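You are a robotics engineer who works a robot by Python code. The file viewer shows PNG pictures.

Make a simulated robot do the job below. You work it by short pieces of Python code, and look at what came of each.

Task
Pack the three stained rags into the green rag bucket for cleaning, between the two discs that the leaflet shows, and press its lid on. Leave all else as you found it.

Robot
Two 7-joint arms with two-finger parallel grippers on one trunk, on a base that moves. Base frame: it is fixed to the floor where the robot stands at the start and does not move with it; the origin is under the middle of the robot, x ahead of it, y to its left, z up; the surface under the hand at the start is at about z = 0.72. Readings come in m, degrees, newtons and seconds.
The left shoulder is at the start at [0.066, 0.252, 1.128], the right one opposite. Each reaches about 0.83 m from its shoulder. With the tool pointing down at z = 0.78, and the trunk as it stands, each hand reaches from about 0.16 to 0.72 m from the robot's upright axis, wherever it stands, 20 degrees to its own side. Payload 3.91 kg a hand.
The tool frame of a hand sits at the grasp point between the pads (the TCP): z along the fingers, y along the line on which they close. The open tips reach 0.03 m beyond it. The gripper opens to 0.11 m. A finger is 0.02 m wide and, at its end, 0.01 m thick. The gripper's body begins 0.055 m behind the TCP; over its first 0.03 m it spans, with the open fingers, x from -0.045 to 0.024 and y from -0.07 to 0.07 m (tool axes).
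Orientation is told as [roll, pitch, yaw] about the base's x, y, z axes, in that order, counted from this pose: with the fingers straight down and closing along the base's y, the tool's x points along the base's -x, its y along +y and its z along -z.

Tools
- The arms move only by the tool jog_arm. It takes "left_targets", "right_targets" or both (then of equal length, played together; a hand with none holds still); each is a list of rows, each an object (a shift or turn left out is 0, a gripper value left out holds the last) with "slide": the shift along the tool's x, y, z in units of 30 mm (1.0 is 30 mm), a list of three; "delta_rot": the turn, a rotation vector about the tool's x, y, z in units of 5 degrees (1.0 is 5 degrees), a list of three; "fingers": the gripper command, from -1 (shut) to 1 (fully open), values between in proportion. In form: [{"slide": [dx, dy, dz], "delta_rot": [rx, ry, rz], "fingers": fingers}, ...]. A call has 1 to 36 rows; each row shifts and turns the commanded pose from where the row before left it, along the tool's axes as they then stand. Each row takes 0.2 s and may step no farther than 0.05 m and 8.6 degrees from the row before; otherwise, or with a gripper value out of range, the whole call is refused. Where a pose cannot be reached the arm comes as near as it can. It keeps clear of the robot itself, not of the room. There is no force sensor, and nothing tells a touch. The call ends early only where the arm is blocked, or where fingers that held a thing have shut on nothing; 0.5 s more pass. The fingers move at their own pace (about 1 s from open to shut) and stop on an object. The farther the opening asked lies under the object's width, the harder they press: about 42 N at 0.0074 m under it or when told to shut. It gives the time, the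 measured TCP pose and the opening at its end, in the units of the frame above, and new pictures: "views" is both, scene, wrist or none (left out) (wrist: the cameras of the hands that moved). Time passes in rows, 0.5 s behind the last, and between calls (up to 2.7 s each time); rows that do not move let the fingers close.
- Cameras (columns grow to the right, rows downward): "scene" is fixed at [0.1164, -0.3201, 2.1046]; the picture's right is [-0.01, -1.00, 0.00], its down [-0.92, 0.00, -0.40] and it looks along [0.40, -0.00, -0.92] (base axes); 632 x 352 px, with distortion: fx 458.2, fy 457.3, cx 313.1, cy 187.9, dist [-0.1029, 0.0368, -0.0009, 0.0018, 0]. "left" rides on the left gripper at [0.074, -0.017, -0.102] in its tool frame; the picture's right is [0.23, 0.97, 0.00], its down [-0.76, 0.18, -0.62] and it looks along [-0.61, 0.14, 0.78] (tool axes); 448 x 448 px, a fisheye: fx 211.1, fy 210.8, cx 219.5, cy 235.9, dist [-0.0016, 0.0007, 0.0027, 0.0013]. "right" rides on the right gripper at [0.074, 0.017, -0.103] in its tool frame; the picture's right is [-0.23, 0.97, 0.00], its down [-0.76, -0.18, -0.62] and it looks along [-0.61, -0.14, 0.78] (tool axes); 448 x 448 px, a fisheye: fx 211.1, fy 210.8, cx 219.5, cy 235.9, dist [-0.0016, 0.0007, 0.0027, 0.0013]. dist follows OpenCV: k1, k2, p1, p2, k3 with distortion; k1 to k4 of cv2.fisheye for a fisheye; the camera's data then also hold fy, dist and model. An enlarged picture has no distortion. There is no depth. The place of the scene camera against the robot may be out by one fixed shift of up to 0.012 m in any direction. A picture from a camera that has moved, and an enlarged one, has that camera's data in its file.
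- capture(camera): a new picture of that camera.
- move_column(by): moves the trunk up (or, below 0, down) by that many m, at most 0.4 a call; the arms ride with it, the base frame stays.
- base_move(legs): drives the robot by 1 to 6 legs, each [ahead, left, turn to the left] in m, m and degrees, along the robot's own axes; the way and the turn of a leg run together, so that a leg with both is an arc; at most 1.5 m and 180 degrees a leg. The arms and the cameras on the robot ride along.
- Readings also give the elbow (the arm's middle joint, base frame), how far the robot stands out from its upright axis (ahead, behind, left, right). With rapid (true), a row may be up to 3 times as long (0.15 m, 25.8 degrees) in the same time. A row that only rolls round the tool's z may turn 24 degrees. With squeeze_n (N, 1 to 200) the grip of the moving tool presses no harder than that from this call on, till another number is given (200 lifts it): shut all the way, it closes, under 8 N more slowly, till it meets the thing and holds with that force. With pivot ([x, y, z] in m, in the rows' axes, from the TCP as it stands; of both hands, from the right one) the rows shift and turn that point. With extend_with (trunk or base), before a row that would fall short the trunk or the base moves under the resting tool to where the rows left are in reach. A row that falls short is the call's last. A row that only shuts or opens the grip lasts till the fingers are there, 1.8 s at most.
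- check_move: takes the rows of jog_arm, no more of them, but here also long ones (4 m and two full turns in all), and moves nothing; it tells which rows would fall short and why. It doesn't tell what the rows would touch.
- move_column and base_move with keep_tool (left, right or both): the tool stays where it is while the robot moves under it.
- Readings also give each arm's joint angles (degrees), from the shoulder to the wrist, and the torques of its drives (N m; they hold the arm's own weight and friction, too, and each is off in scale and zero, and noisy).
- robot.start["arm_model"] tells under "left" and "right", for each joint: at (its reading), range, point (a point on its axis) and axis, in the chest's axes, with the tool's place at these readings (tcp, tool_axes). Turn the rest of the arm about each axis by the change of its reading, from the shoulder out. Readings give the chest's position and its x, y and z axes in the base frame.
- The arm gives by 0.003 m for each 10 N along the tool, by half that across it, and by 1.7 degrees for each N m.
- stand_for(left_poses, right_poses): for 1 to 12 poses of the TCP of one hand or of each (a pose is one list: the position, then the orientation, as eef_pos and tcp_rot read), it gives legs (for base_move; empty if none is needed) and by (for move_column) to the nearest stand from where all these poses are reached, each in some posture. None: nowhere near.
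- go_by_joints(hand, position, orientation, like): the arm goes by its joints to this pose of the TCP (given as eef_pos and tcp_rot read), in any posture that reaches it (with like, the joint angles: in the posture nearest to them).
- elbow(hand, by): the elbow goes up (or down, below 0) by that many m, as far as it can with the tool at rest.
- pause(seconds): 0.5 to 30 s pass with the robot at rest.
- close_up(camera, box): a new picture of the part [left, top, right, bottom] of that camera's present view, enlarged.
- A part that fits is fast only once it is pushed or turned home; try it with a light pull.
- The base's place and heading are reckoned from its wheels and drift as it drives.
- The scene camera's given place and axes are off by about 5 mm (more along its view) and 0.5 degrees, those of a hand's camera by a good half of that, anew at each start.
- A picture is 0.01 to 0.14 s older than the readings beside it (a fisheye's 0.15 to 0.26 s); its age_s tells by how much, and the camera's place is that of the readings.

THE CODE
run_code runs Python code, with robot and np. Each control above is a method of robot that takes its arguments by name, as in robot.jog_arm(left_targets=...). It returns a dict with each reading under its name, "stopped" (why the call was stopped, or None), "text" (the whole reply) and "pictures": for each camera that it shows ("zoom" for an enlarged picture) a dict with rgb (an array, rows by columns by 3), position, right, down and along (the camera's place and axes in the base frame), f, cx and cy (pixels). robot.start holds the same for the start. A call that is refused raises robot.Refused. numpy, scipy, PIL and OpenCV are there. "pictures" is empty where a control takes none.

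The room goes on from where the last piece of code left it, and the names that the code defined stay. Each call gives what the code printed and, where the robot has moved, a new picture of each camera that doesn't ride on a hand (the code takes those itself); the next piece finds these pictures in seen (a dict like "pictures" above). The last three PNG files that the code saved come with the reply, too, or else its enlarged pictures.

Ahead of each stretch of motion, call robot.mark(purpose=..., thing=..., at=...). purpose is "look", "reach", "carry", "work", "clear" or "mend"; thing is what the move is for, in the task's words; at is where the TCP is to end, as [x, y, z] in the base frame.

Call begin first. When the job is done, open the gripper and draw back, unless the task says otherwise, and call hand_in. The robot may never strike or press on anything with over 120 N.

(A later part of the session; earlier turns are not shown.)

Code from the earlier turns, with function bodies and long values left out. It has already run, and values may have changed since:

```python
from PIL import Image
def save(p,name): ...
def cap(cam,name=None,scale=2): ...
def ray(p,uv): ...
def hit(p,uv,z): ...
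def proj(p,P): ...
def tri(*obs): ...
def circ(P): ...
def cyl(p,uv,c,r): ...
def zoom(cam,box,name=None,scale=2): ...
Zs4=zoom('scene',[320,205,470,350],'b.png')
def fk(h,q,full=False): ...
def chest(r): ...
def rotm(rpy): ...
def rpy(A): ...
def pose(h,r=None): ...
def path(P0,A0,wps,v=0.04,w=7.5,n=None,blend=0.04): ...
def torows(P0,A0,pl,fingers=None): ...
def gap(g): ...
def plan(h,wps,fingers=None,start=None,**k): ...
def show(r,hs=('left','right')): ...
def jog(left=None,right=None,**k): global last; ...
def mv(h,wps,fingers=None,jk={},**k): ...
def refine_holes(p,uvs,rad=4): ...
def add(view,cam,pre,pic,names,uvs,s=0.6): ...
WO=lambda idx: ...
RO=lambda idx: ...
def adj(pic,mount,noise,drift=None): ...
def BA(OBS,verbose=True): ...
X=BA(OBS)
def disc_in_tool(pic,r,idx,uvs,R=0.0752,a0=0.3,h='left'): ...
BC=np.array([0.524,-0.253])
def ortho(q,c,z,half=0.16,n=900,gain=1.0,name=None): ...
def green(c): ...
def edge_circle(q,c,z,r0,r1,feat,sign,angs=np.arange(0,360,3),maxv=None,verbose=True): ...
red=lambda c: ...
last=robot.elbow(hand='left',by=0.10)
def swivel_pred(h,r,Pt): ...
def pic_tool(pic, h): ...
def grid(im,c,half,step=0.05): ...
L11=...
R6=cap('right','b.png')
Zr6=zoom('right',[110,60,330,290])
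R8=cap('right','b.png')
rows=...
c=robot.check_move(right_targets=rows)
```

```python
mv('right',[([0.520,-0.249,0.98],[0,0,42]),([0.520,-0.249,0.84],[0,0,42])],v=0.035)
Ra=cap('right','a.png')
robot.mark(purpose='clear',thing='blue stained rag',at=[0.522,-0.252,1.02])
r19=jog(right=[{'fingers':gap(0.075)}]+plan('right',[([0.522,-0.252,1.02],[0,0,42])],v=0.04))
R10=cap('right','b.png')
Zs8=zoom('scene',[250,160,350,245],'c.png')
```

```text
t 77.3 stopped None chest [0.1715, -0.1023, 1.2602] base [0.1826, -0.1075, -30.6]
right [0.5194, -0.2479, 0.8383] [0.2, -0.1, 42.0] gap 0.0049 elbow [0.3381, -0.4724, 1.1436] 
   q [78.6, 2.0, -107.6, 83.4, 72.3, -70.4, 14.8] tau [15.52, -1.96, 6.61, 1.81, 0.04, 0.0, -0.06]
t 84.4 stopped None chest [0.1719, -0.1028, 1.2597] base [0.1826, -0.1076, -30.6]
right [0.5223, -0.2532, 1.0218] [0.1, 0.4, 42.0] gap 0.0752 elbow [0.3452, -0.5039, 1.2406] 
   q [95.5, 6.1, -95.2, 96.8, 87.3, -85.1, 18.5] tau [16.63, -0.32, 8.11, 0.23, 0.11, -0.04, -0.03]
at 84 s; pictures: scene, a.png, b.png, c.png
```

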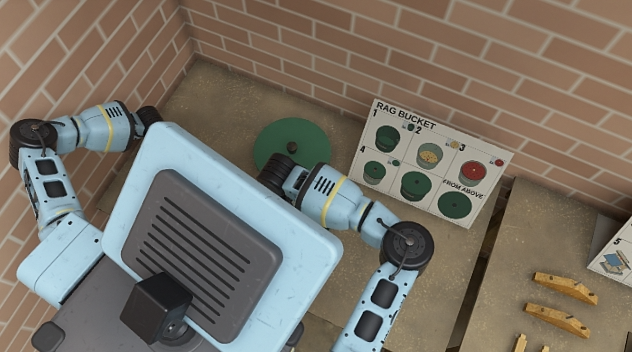

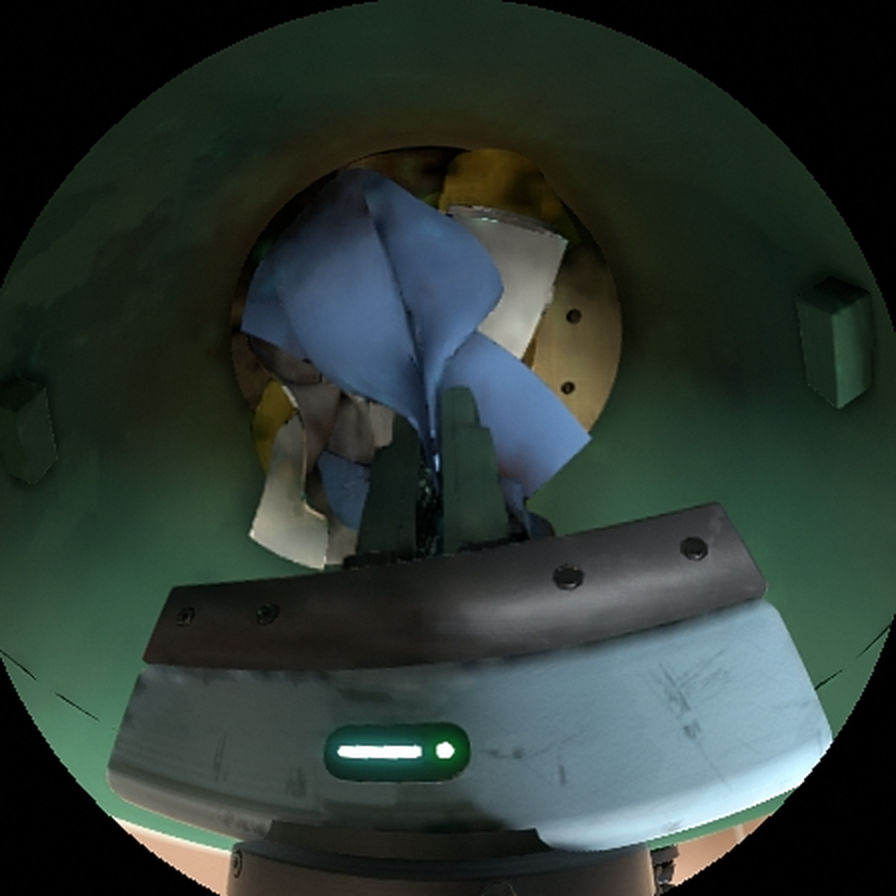

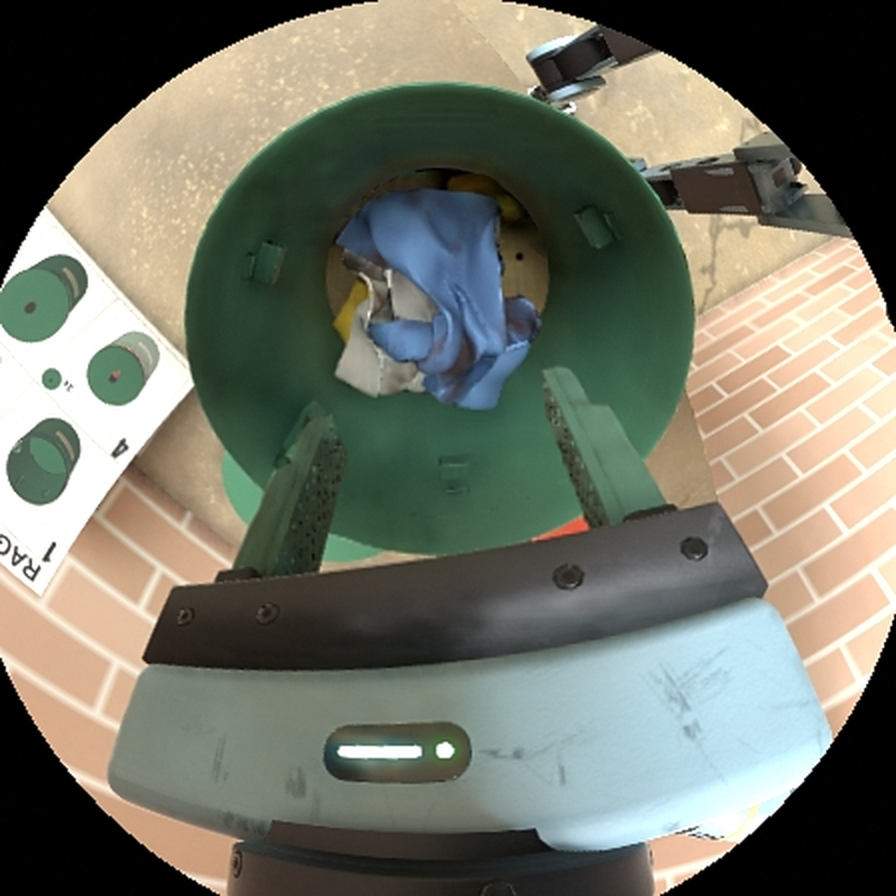

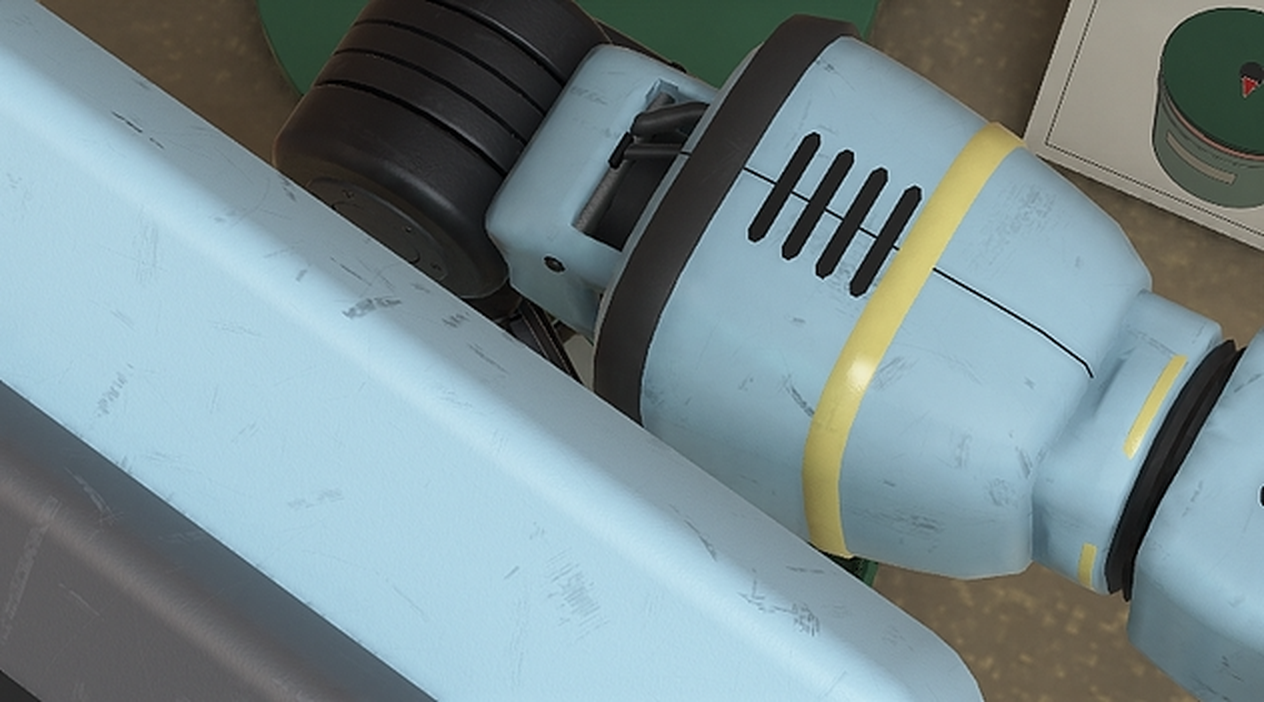

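```python
Zl11=zoom('left',[115,55,325,250],'a.png'); r20=last
q=adj(Zl11,X['left'],np.zeros(6))
D=X['R']; a=D[5]-np.arange(12)*np.pi/6
print(np.round(2*proj(q,D[:3]+np.c_[np.cos(a),np.sin(a),0*a]*D[6])))
for pic in (R6,R8,R10):
    q=adj(pic,X['right'],np.zeros(6))
    for z in (0.945,0.95): edge_circle(q,BC,z,0.115,0.14,red,1)
q=adj(Zr6,X['right'],np.zeros(6))
ortho(q,BC,0.886,name='b.png',gain=1.5)
Image.fromarray(Zr6['rgb']).resize((896,896),Image.LANCZOS).save('c.png')
```

```text
[[546. 730.]
 [465. 758.]
 [381. 749.]
 [306. 702.]
 [254. 621.]
 [245. 514.]
 [298. 408.]
 [408. 348.]
 [533. 368.]
 [620. 456.]
 [642. 568.]
 [611. 665.]]
z 0.945 c [ 0.5256 -0.2546] r 0.1286 sd 0.0004 n 80/94
z 0.95 c [ 0.5234 -0.2544] r 0.1250 sd 0.0004 n 81/95
z 0.945 c [ 0.5252 -0.2548] r 0.1263 sd 0.0005 n 84/98
z 0.95 c [ 0.523  -0.2549] r 0.1227 sd 0.0005 n 82/99
z 0.945 c [ 0.5253 -0.2533] r 0.1259 sd 0.0005 n 89/96
z 0.95 c [ 0.5234 -0.2543] r 0.1223 sd 0.0004 n 86/98
at 84 s; pictures: a.png, b.png, c.png
```

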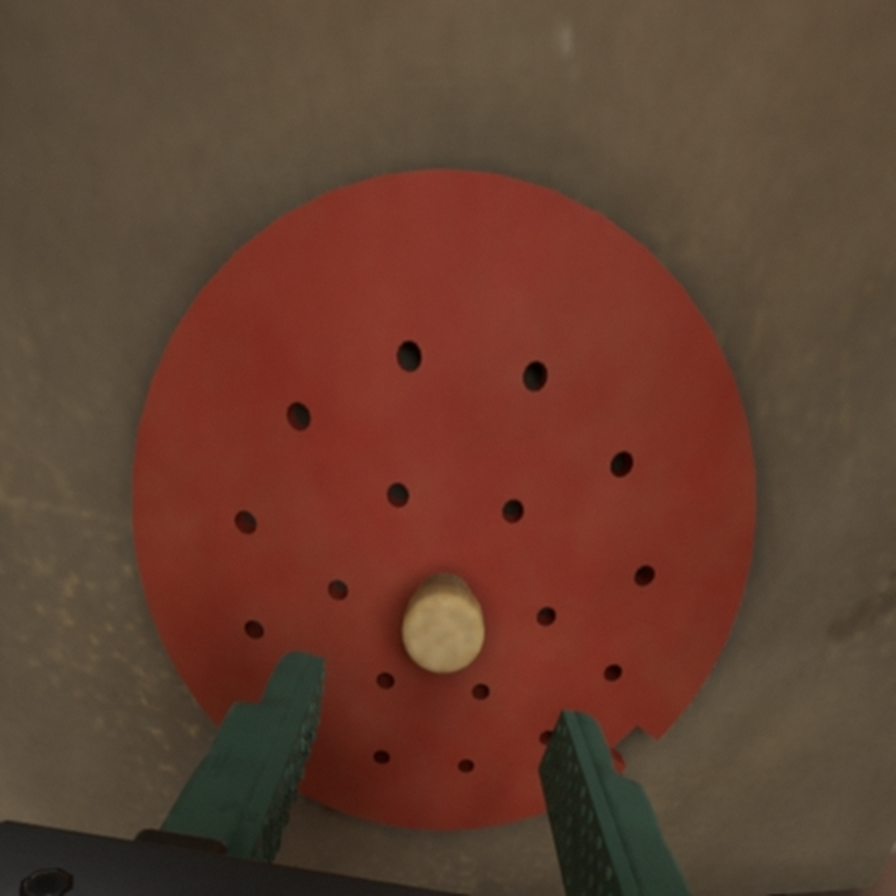

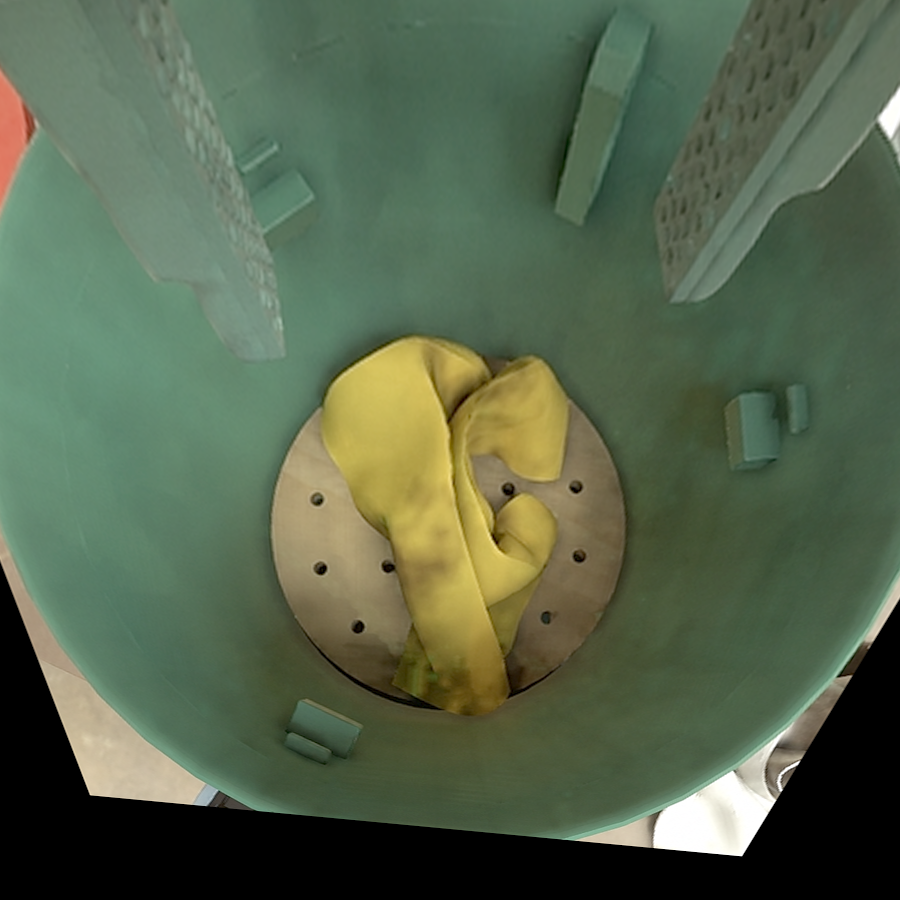

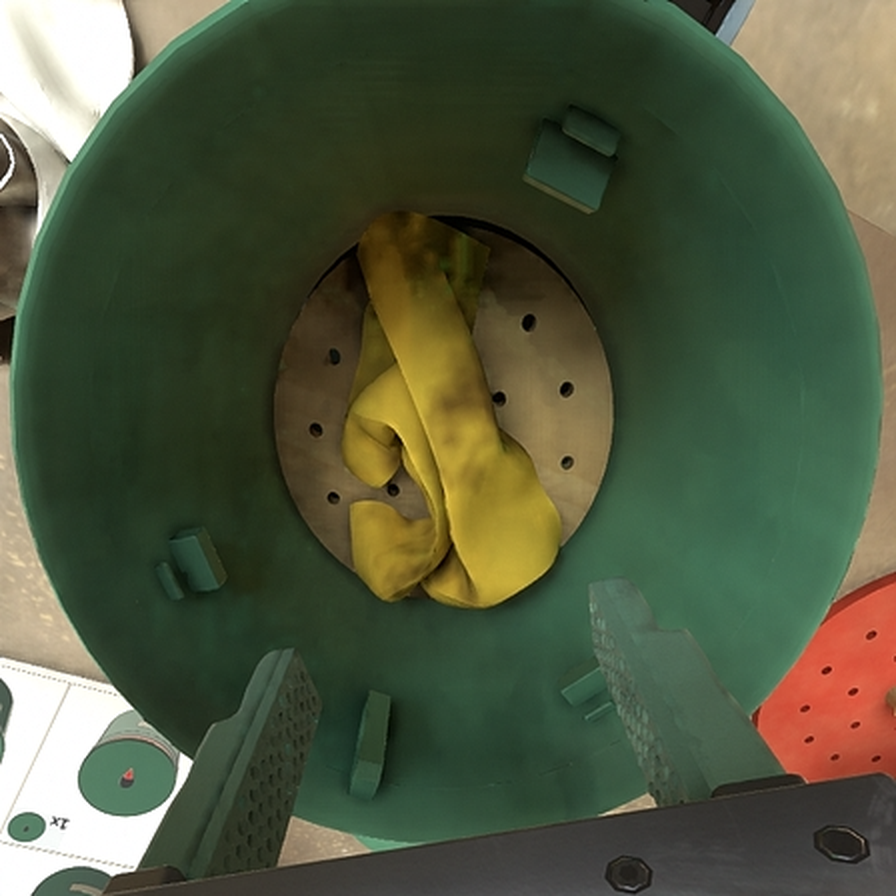

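```python
h=np.array([(466,765),(382,757),(254,629),(246,522),(299,416),(409,356),(535,376),(622,464),(645,575),(613,672)])/2
x=disc_in_tool(Zl11,r20,[1,2,4,5,6,7,8,9,10,11],h-.25,a0=1.68)
q=adj(Zl11,X['left'],np.zeros(6))
edge_circle(q,x[:2],x[2],0.105,0.13,green,1)
N=hit(q,np.array([(640,726),(659,738),(615,750),(626,763)])/2,x[2])-x[:3]; print(np.degrees(np.arctan2(N[:,1],N[:,0])),np.linalg.norm(N,axis=1))
print('knob',hit(q,(443/2,631/2),x[2]+0.031))
xr=x
Apark=rotm([0,-45,65]); print(Apark[:,2])
rows=plan('right',[([0.47,-0.40,1.045],[0,-20,52]),([0.40,-0.52,1.03],[0,-45,65])],v=0.04)
c=robot.check_move(right_targets=rows); print(c['text'],len(rows))
```

```text
centre [0.758  0.1103 0.7313] rel TCP (base axes) [ 0.0014  0.0018 -0.1187] tool [-0.0023  0.0011  0.1187] tilt [ 0.2112 -0.4455] yaw 96.32464097462626 rms 0.14024173527744851
z 0.7313312873587984 c [0.7587 0.1106] r 0.1135 sd 0.0003 n 104/105
[116.4847 116.4691 107.9153 107.2768] [0.1017 0.1132 0.1021 0.1115]
knob [0.7572 0.1094 0.7623]
[ 0.2988  0.6409 -0.7071]
every row is in reach 10
at 84 s; pictures: scene
```

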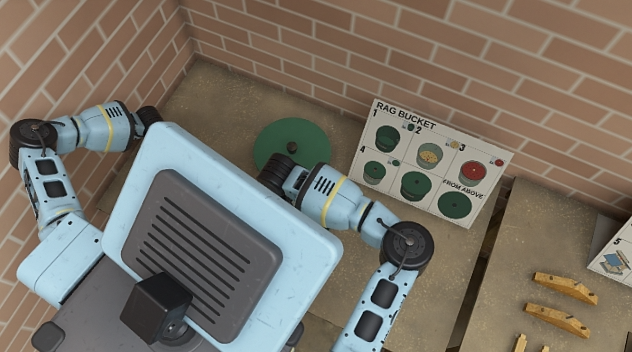

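```python
robot.mark(purpose='clear',thing='green rag bucket',at=[0.40,-0.52,1.03])
jog(right=rows)
R11=cap('right','a.png')
Zs9=zoom('scene',[255,165,345,240]); 
P,A=pose('left'); Pp,Ap=pic_tool(Zl11,'left'); d=(xr[:3]-(Pp+pose('left',r20)[0])/2); print(d)
T=P+[d[0],d[1],-0.0865]
robot.mark(purpose='reach',thing='red disc',at=T.tolist())
r21=jog(left=plan('left',[(T,[0,0,45])],fingers=gap(0.05),v=0.03)+[{'slide':[0,0,0]},{'fingers':-1}])
Zl12=zoom('left',[85,45,355,280],'b.png')
```

```text
t 86.9 stopped None chest [0.172, -0.1026, 1.2597] base [0.1826, -0.1075, -30.6]
right [0.4, -0.5186, 1.0301] [-0.4, -45.4, 65.1] gap 0.0752 elbow [0.0345, -0.6593, 1.2071] 
   q [76.2, 67.7, -79.5, 107.2, 121.5, -61.3, -69.7] tau [12.79, 3.7, 7.96, 1.56, 0.65, 0.17, 0.07]
[ 0.0014  0.0013 -0.1185]
t 88.6 stopped stopped in row 6 (left hand): the arm was blocked; the commanded pose is now the measured one chest [0.1741, -0.1034, 1.259] base [0.183, -0.1076, -30.6]
left [0.7672, 0.108, 0.7879] [-3.2, -1.1, 45.3] gap 0.0496 elbow [0.5999, 0.2721, 1.189] 
   q [79.2, 64.2, -115.5, 83.2, -97.2, 44.0, -79.7] tau [12.42, 3.0, 7.4, 0.39, -0.01, -0.06, -0.11]
at 89 s; pictures: scene, a.png, b.png
```

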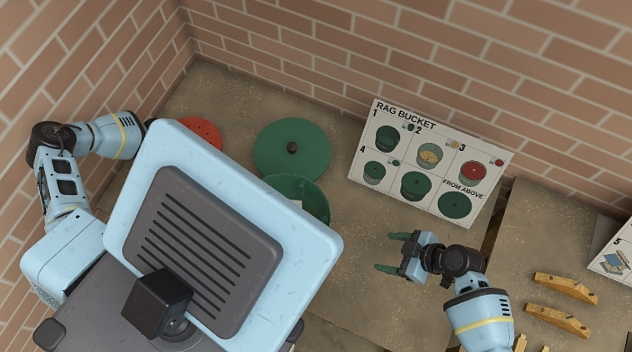

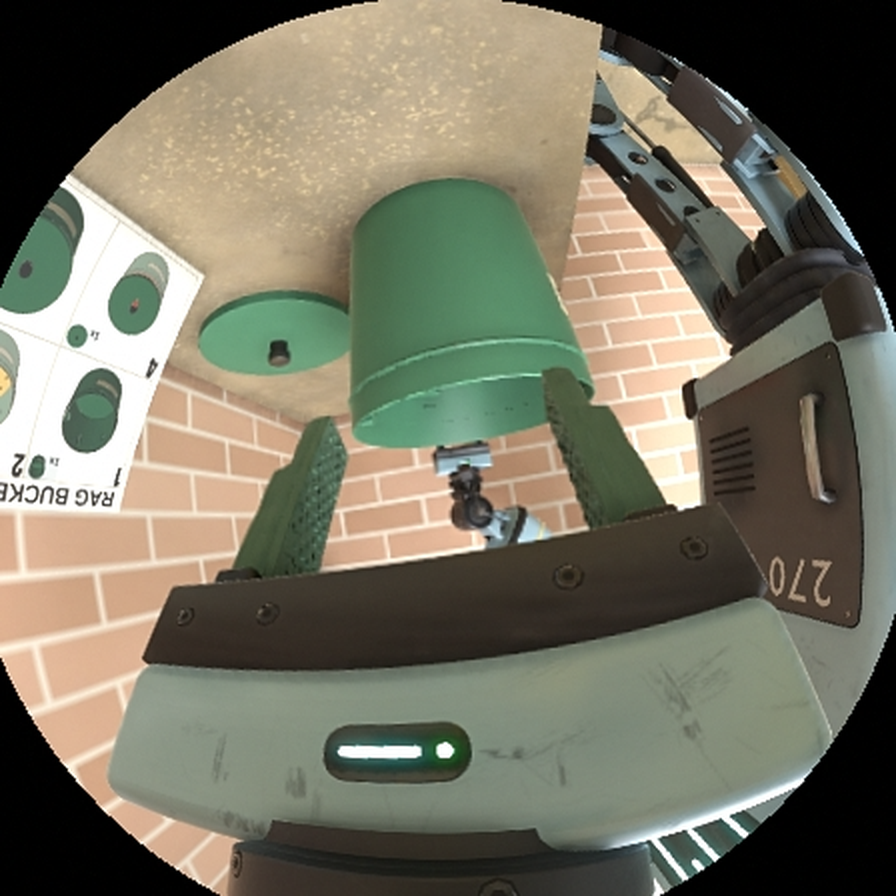

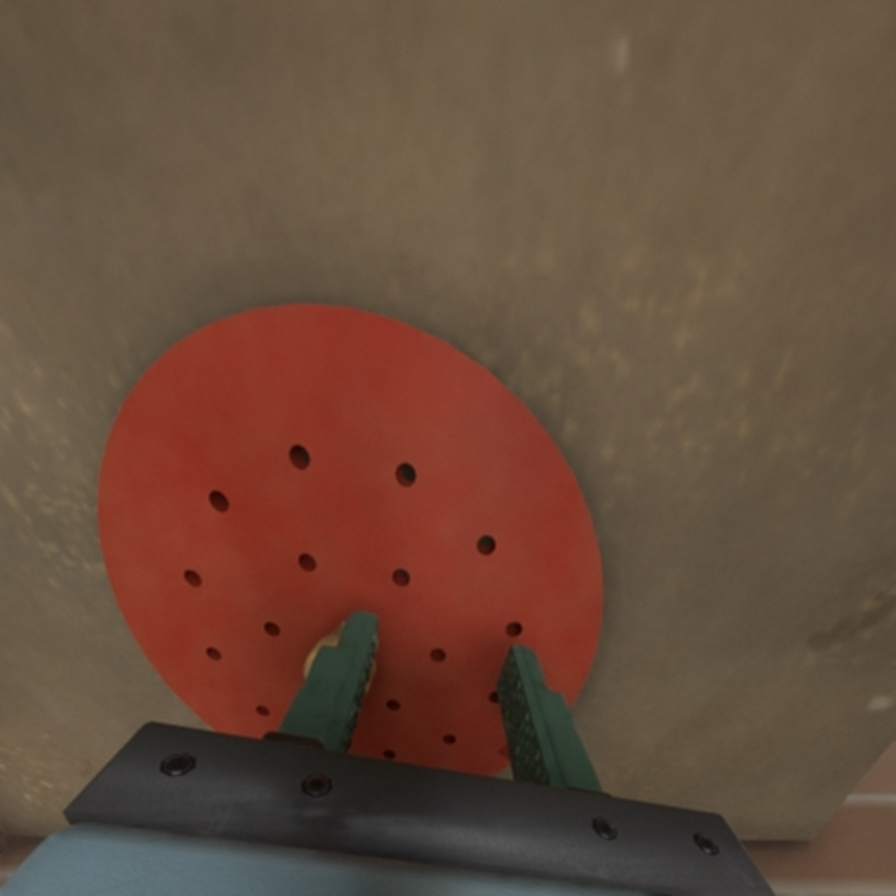

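```python
print(r21['text'])
L12=cap('left','a.png')
h=np.array([(450,739),(389,754),(262,711),(213,654),(193,578),(219,501),(299,456),(406,474),(486,545),(514,629)])/2
x=disc_in_tool(Zl12,r21,[0,1,3,4,5,6,7,8,9,10],h-.25,a0=1.68)
Zs10=zoom('scene',[90,70,350,240],'b.png')
qs=adj(Zs10,X['scene'],X['vS'],X['drift'])
c=(0.76,0.11)
a=grid(ortho(adj(L11,X['left'],np.zeros(6)),c,0.72,half=0.3,n=700),c,0.3,0.1); b=grid(ortho(adj(L12,X['left'],np.zeros(6)),c,0.72,half=0.3,n=700),c,0.3,0.1)
Image.fromarray(np.hstack([a,b])).save('c.png')
```

```text
time: 88.6
left_eef_pos: [0.7672, 0.108, 0.7879]
left_tcp_rot: [-3.2, -1.1, 45.3]
left_finger_gap: 0.0496
left_joint angles: [79.2, 64.2, -115.5, 83.2, -97.2, 44.0, -79.7]
left_joint torques: [12.42, 3.0, 7.4, 0.39, -0.01, -0.06, -0.11]
left_elbow: [0.5999, 0.2721, 1.189]
right_eef_pos: [0.4003, -0.5191, 1.0278]
right_tcp_rot: [-0.4, -45.3, 65.1]
right_finger_gap: 0.0752
right_joint angles: [76.3, 67.9, -79.4, 107.5, 121.2, -61.2, -69.6]
right_joint torques: [11.73, 4.23, 7.73, 1.17, 0.64, 0.12, -0.02]
right_elbow: [0.0333, -0.6583, 1.2065]
left joints allow a turn about the tool's z of: [90.0, -250.0]
trunk travel left (down, up): [-0.512, 0.002]
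robot x, y, heading: [0.183, -0.1076, -30.6]
stands out: [0.458, 0.28, 0.61, 0.619]
chest position: [0.1741, -0.1034, 1.259]
chest axes: [[0.8526, -0.503, -0.1416], [0.508, 0.8613, -0.0008], [0.1224, -0.0712, 0.9899]]
stopped in row 6 (left hand): the arm was blocked; the commanded pose is now the measured one
centre [0.8157 0.096  0.7259] rel TCP (base axes) [ 0.0485 -0.012  -0.062 ] tool [-0.0243 -0.0393  0.0648] tilt [0.8579 0.5849] yaw 95.88205215638028 rms 0.17500618580366212
at 89 s; pictures: a.png, b.png, c.png
```

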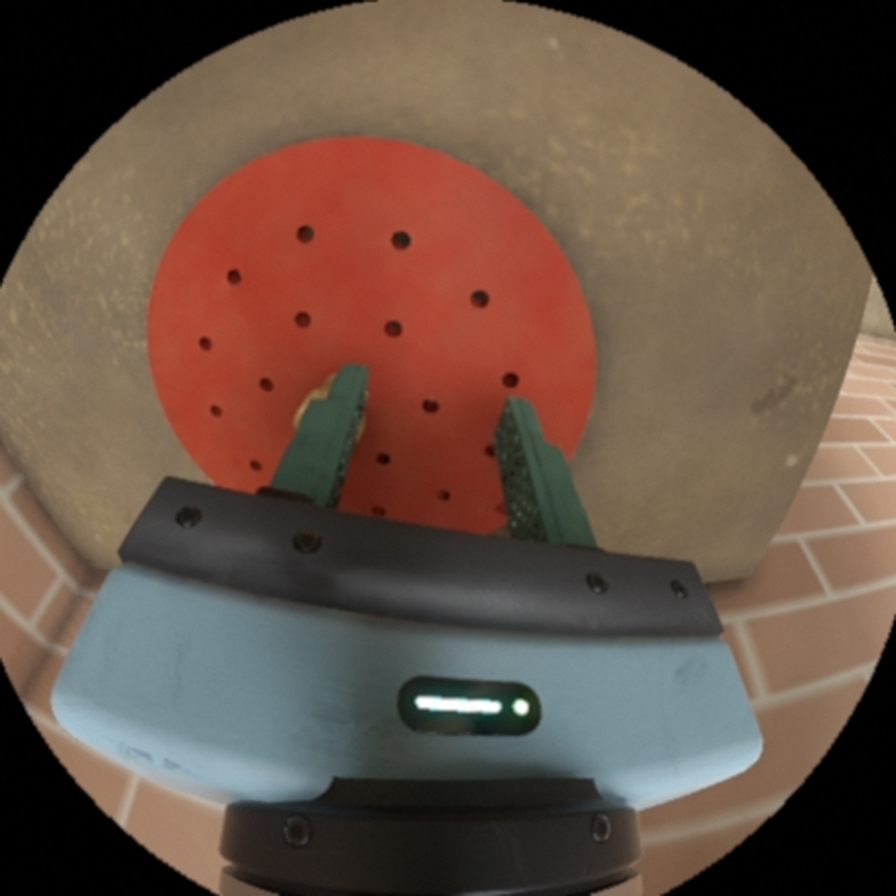

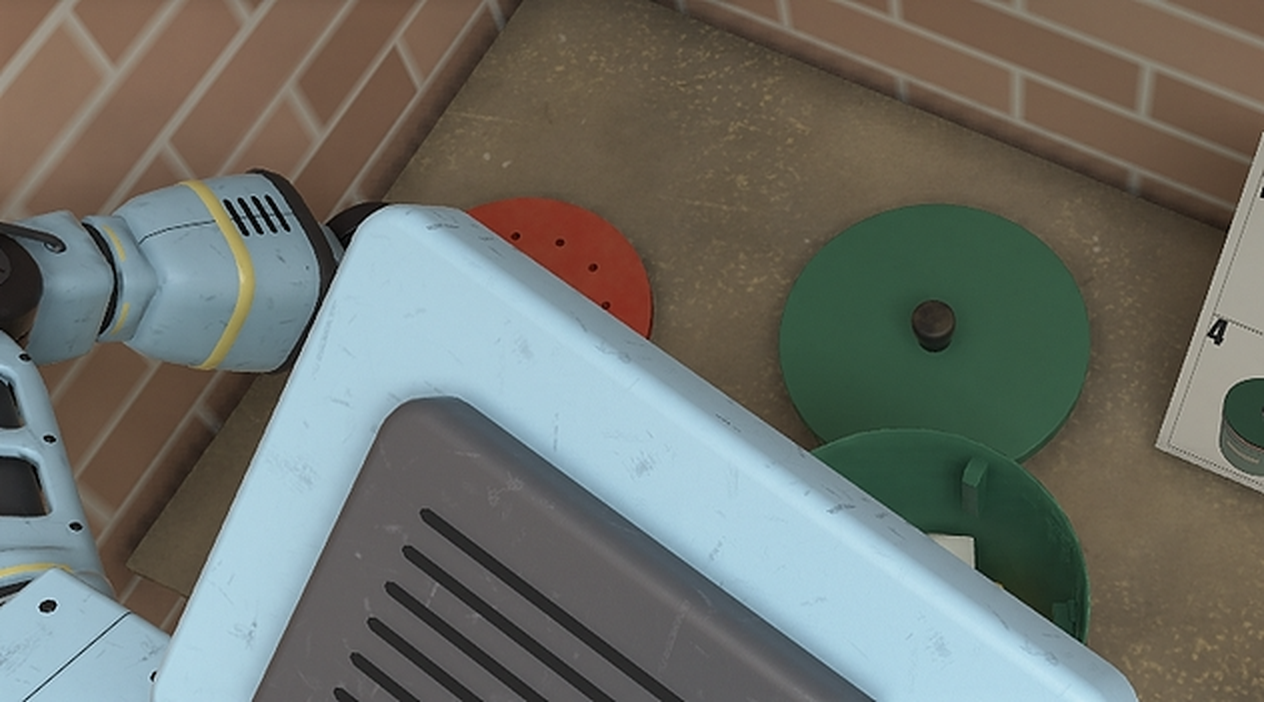

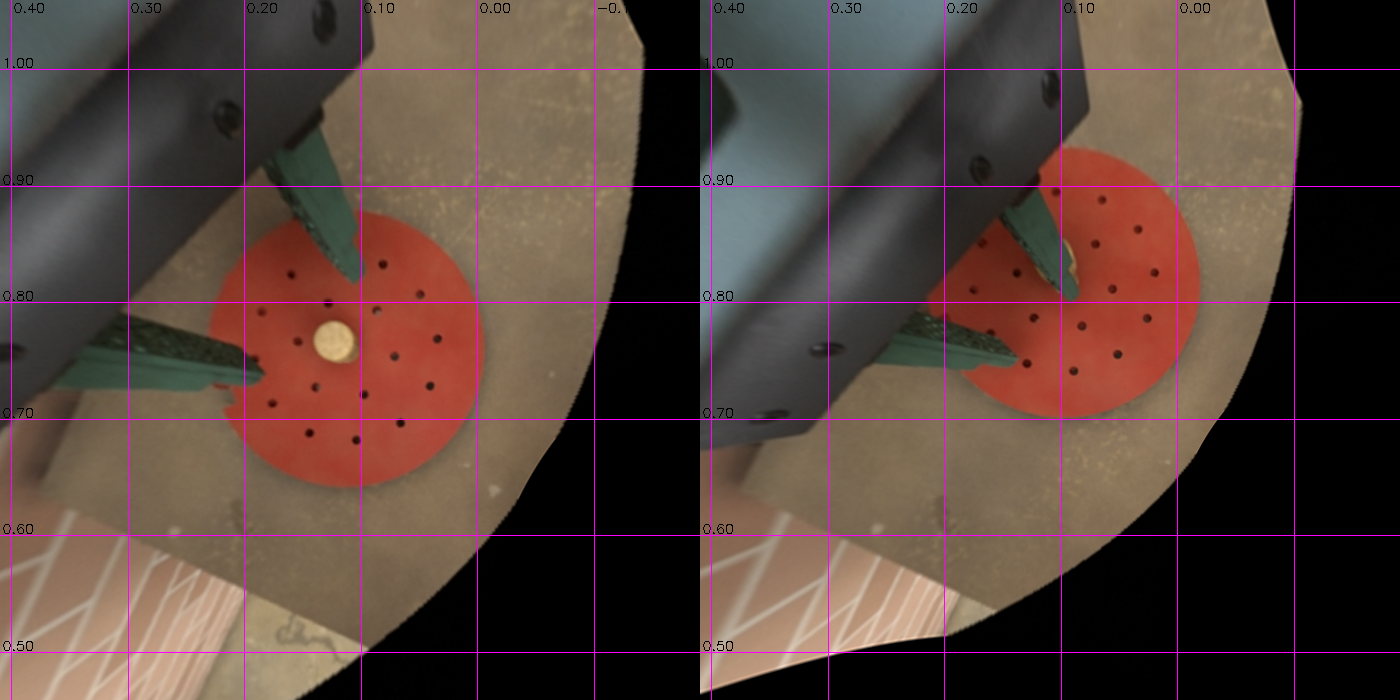

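```python
P,A=pose('left')
robot.mark(purpose='mend',thing='red disc',at=[0.8145,0.096,0.815])
r22=mv('left',[(P+[-0.002,0,0.03],[0,0,45]),([0.8145,0.096,0.815],[0,0,45])],fingers=lambda s:gap(0.05) if s<0.45 else gap(0.08),v=0.022,blend=0.012)
Zl13=zoom('left',[100,50,340,270],'a.png')
q=adj(Zl13,X['left'],np.zeros(6)); a=np.radians(96)-np.arange(12)*np.pi/6
uv=proj(q,np.array([0.8145,0.096,0.729])+np.c_[np.cos(a),np.sin(a),0*a]*0.0752); print(np.round(2*uv))
```

```text
t 90.7 stopped None chest [0.1715, -0.1016, 1.2597] base [0.1826, -0.1076, -30.6]
left [0.8124, 0.0972, 0.8153] [0.4, 0.0, 45.0] gap 0.08 elbow [0.6139, 0.2452, 1.1893] 
   q [80.8, 58.5, -111.4, 70.8, -86.8, 53.5, -91.5] tau [14.66, 3.97, 7.33, -0.83, 0.01, -0.09, -0.07]
[[536. 719.]
 [462. 743.]
 [385. 736.]
 [315. 697.]
 [264. 625.]
 [253. 527.]
 [300. 427.]
 [406. 369.]
 [528. 388.]
 [609. 472.]
 [628. 575.]
 [596. 662.]]
at 91 s; pictures: scene, a.png
```

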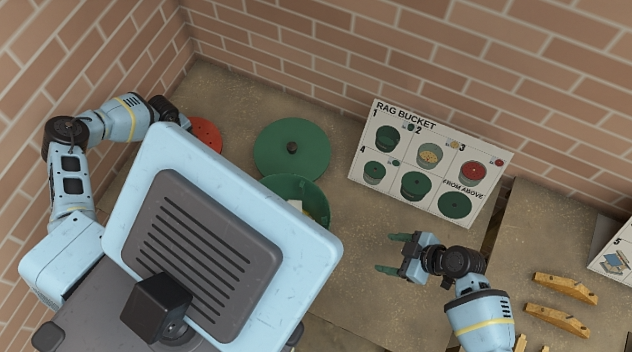

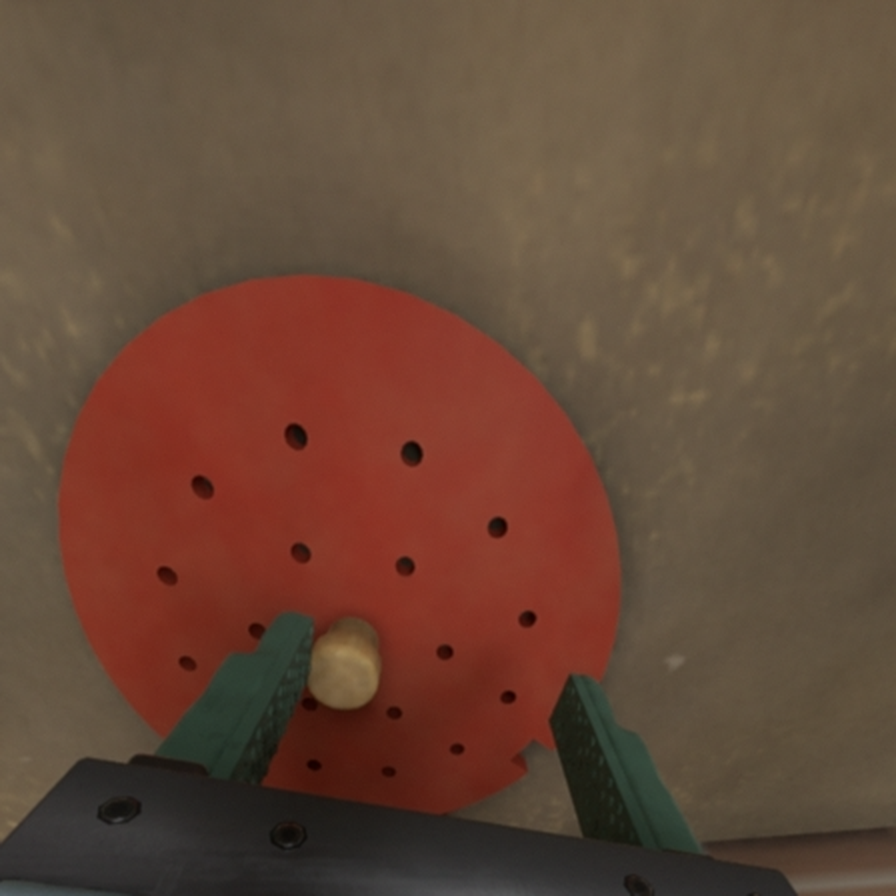

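```python
h13=np.array([(458,749),(389,772),(314,765),(187,663),(167,575),(202,487),(296,436),(412,453),(498,527),(528,619),(509,697)])/2-.25
idx13=[0,1,2,4,5,6,7,8,9,10,11]
x=disc_in_tool(Zl13,r22,idx13,h13,a0=1.68)
last=robot.pause(seconds=1.0); r23=last; show(last,['left'])
Zl14=zoom('left',[100,50,340,270],'a.png')
print(np.abs(refine_holes(Zl13,h13,7)-refine_holes(Zl14,h13,7)).max())
xr=disc_in_tool(Zl14,r23,idx13,h13,a0=1.68)
zoom('scene',[90,70,350,240],'b.png');
print(robot.check_move(left_targets=plan('left',[([xr[0],xr[1],0.81],[0,0,45]),([xr[0],xr[1],0.762],[0,0,45])]))['text'])
```

```text
centre [0.856  0.0907 0.73  ] rel TCP (base axes) [ 0.0436 -0.0065 -0.0853] tool [-0.0263 -0.036   0.0851] tilt [ 0.2082 -0.3339] yaw 95.82566676945646 rms 0.12807474918858897
t 91.7 stopped None chest [0.1715, -0.1016, 1.2597] base [0.1826, -0.1076, -30.6]
left [0.8124, 0.0973, 0.8153] [0.4, 0.0, 45.0] gap 0.08 elbow [0.6139, 0.2452, 1.1893] 
   q [80.8, 58.5, -111.4, 70.8, -86.8, 53.5, -91.5] tau [14.78, 2.67, 7.09, -0.72, -0.03, -0.08, -0.01]
1.6151842152782763
centre [0.856  0.091  0.7299] rel TCP (base axes) [ 0.0436 -0.0063 -0.0854] tool [-0.0263 -0.0359  0.0852] tilt [ 0.2157 -0.3357] yaw 95.84328357769321 rms 0.12665555846399157
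every row is in reach
at 92 s; pictures: scene, a.png, b.png
```

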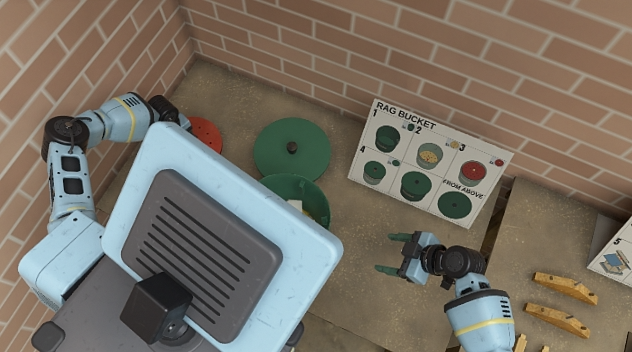

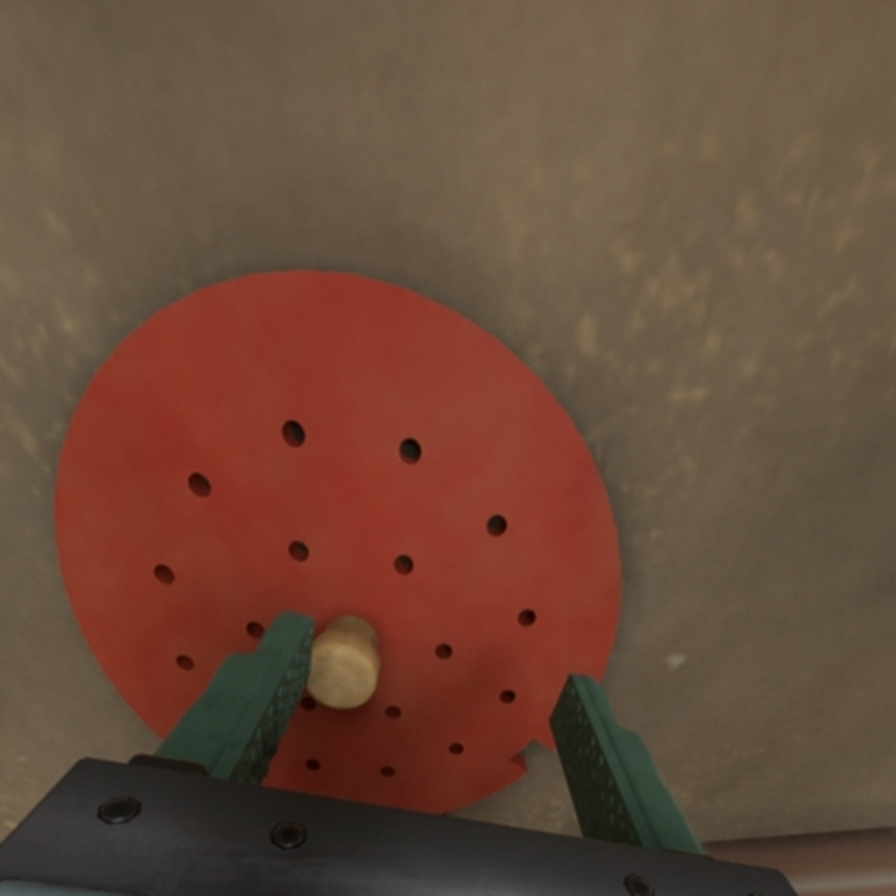

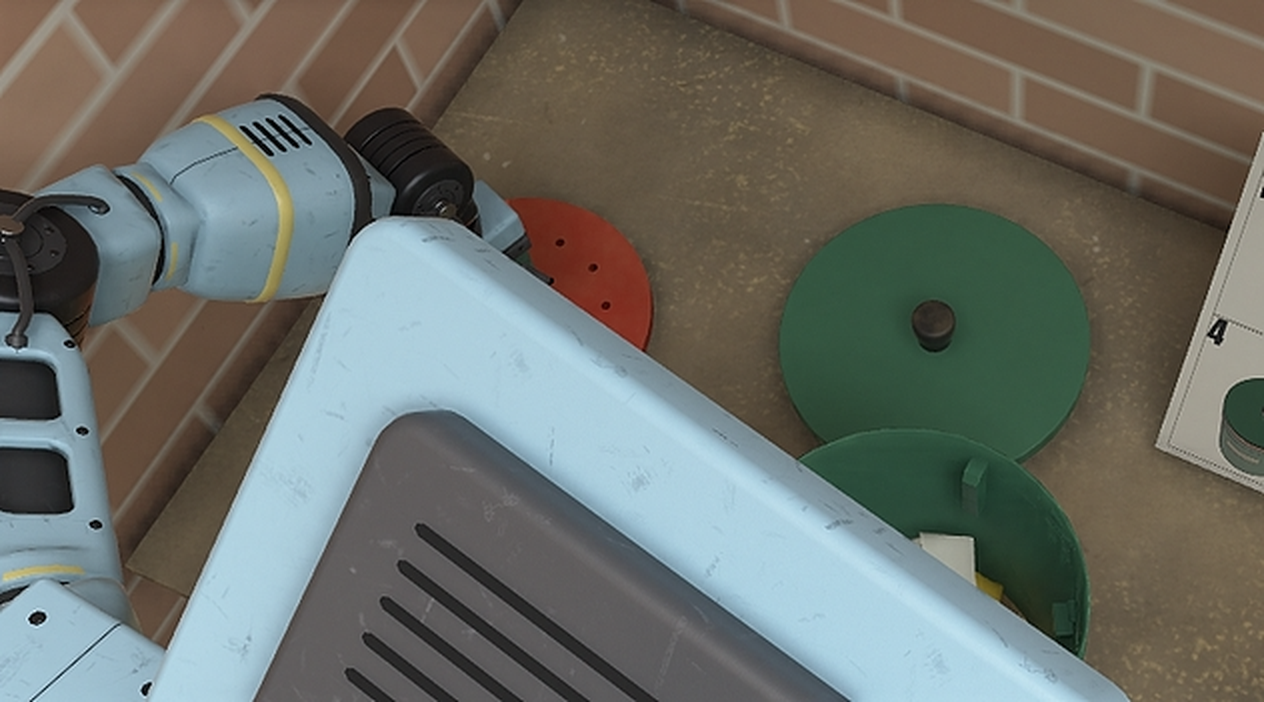

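```python
h14=h13+refine_holes(Zl14,h13,7)-refine_holes(Zl13,h13,7)
xr=disc_in_tool(Zl14,r23,idx13,h14,a0=1.68)
T=np.array([xr[0],xr[1],xr[2]+0.032])
robot.mark(purpose='mend',thing='red disc',at=T.tolist())
r24=jog(left=plan('left',[(T+[0,0,0.045],[0,0,45]),(T,[0,0,45])],v=0.022,blend=0.012)+[{'slide':[0,0,0]}])
Zl15=zoom('left',[85,45,355,280],'a.png')
def auto_disc(pic,r,c,yaw,idx,rad=7):
    q=adj(pic,X['left'],np.zeros(6)); a=np.radians(yaw)-np.array(idx)*np.pi/6
    uv=proj(q,np.array(c)+np.c_[np.cos(a),np.sin(a),0*a]*0.0752); uv2=refine_holes(pic,uv,rad); print(np.round(2*uv2).astype(int).tolist())
    return disc_in_tool(pic,r,idx,uv2,a0=np.radians(yaw))
auto_disc(Zl15,r24,xr[:3],95.8,range(4,11));
```

```text
centre [0.8559 0.09   0.7306] rel TCP (base axes) [ 0.0435 -0.0073 -0.0847] tool [-0.0256 -0.0365  0.0844] tilt [ 0.1921 -0.4204] yaw 95.82562948462832 rms 0.14210001881928191
t 93.5 stopped None chest [0.1715, -0.1016, 1.2598] base [0.1826, -0.1075, -30.6]
left [0.8565, 0.0885, 0.7636] [-0.3, 0.1, 44.9] gap 0.08 elbow [0.6207, 0.1736, 1.1345] 
   q [70.9, 44.7, -105.4, 42.5, -76.5, 52.5, -108.6] tau [17.07, 5.5, 5.04, -1.5, -0.07, -0.16, 0.02]
[[262, 683], [248, 565], [297, 460], [413, 397], [547, 420], [631, 511], [643, 615]]
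centre [0.8534 0.0876 0.7338] rel TCP (base axes) [-0.0031 -0.0009 -0.0298] tool [0.0028 0.0017 0.0298] tilt [ 4.6692 -7.6986] yaw 96.10250529861494 rms 1.5449472600454692
at 94 s; pictures: scene, a.png
```

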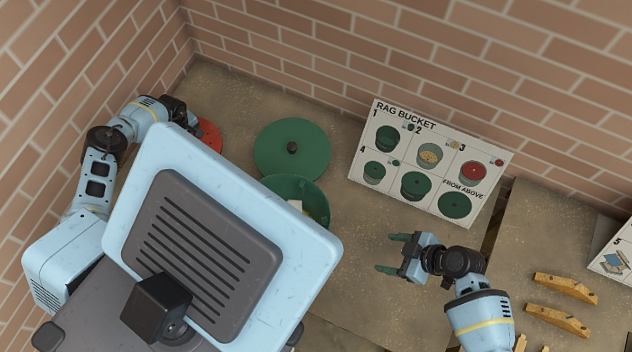

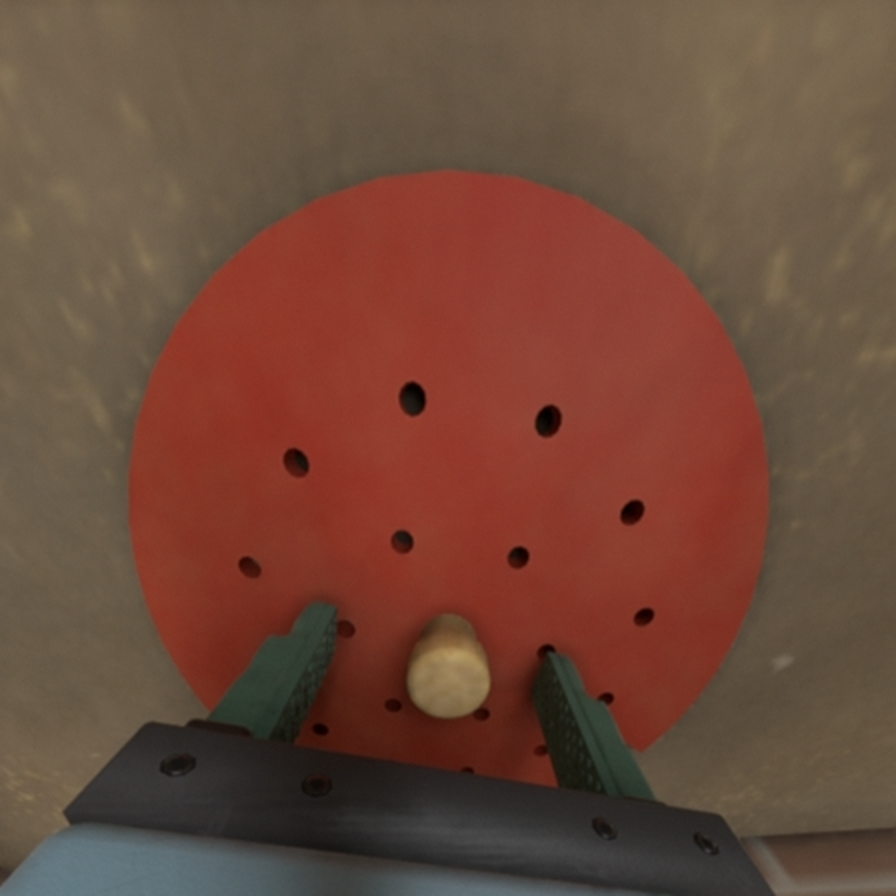

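```python
robot.mark(purpose='reach',thing='red disc',at=T.tolist())
r25=jog(left=[{'fingers':-1}])
Zl16=zoom('left',[85,45,355,280],'a.png'); L16=cap('left','b.png')
xg=auto_disc(Zl16,r25,xr[:3],95.8,range(4,12),6)
```

```text
t 95.2 stopped None chest [0.1718, -0.1016, 1.2597] base [0.1826, -0.1076, -30.6]
left [0.8579, 0.0891, 0.7632] [-0.2, 0.1, 44.9] gap 0.0271 elbow [0.6214, 0.1708, 1.1337] 
   q [70.9, 44.5, -105.4, 42.3, -76.5, 52.6, -108.7] tau [18.27, 4.06, 5.65, -2.0, -0.09, -0.09, 0.03]
[[259, 665], [241, 568], [289, 462], [406, 400], [540, 422], [627, 513], [640, 618], [602, 701]]
centre [0.8572 0.0866 0.7303] rel TCP (base axes) [-0.0007 -0.0025 -0.0329] tool [ 0.0021 -0.0012  0.0329] tilt [ 1.0725 -1.3285] yaw 95.72525135875759 rms 0.27835289218233505
at 95 s; pictures: scene, a.png, b.png
```

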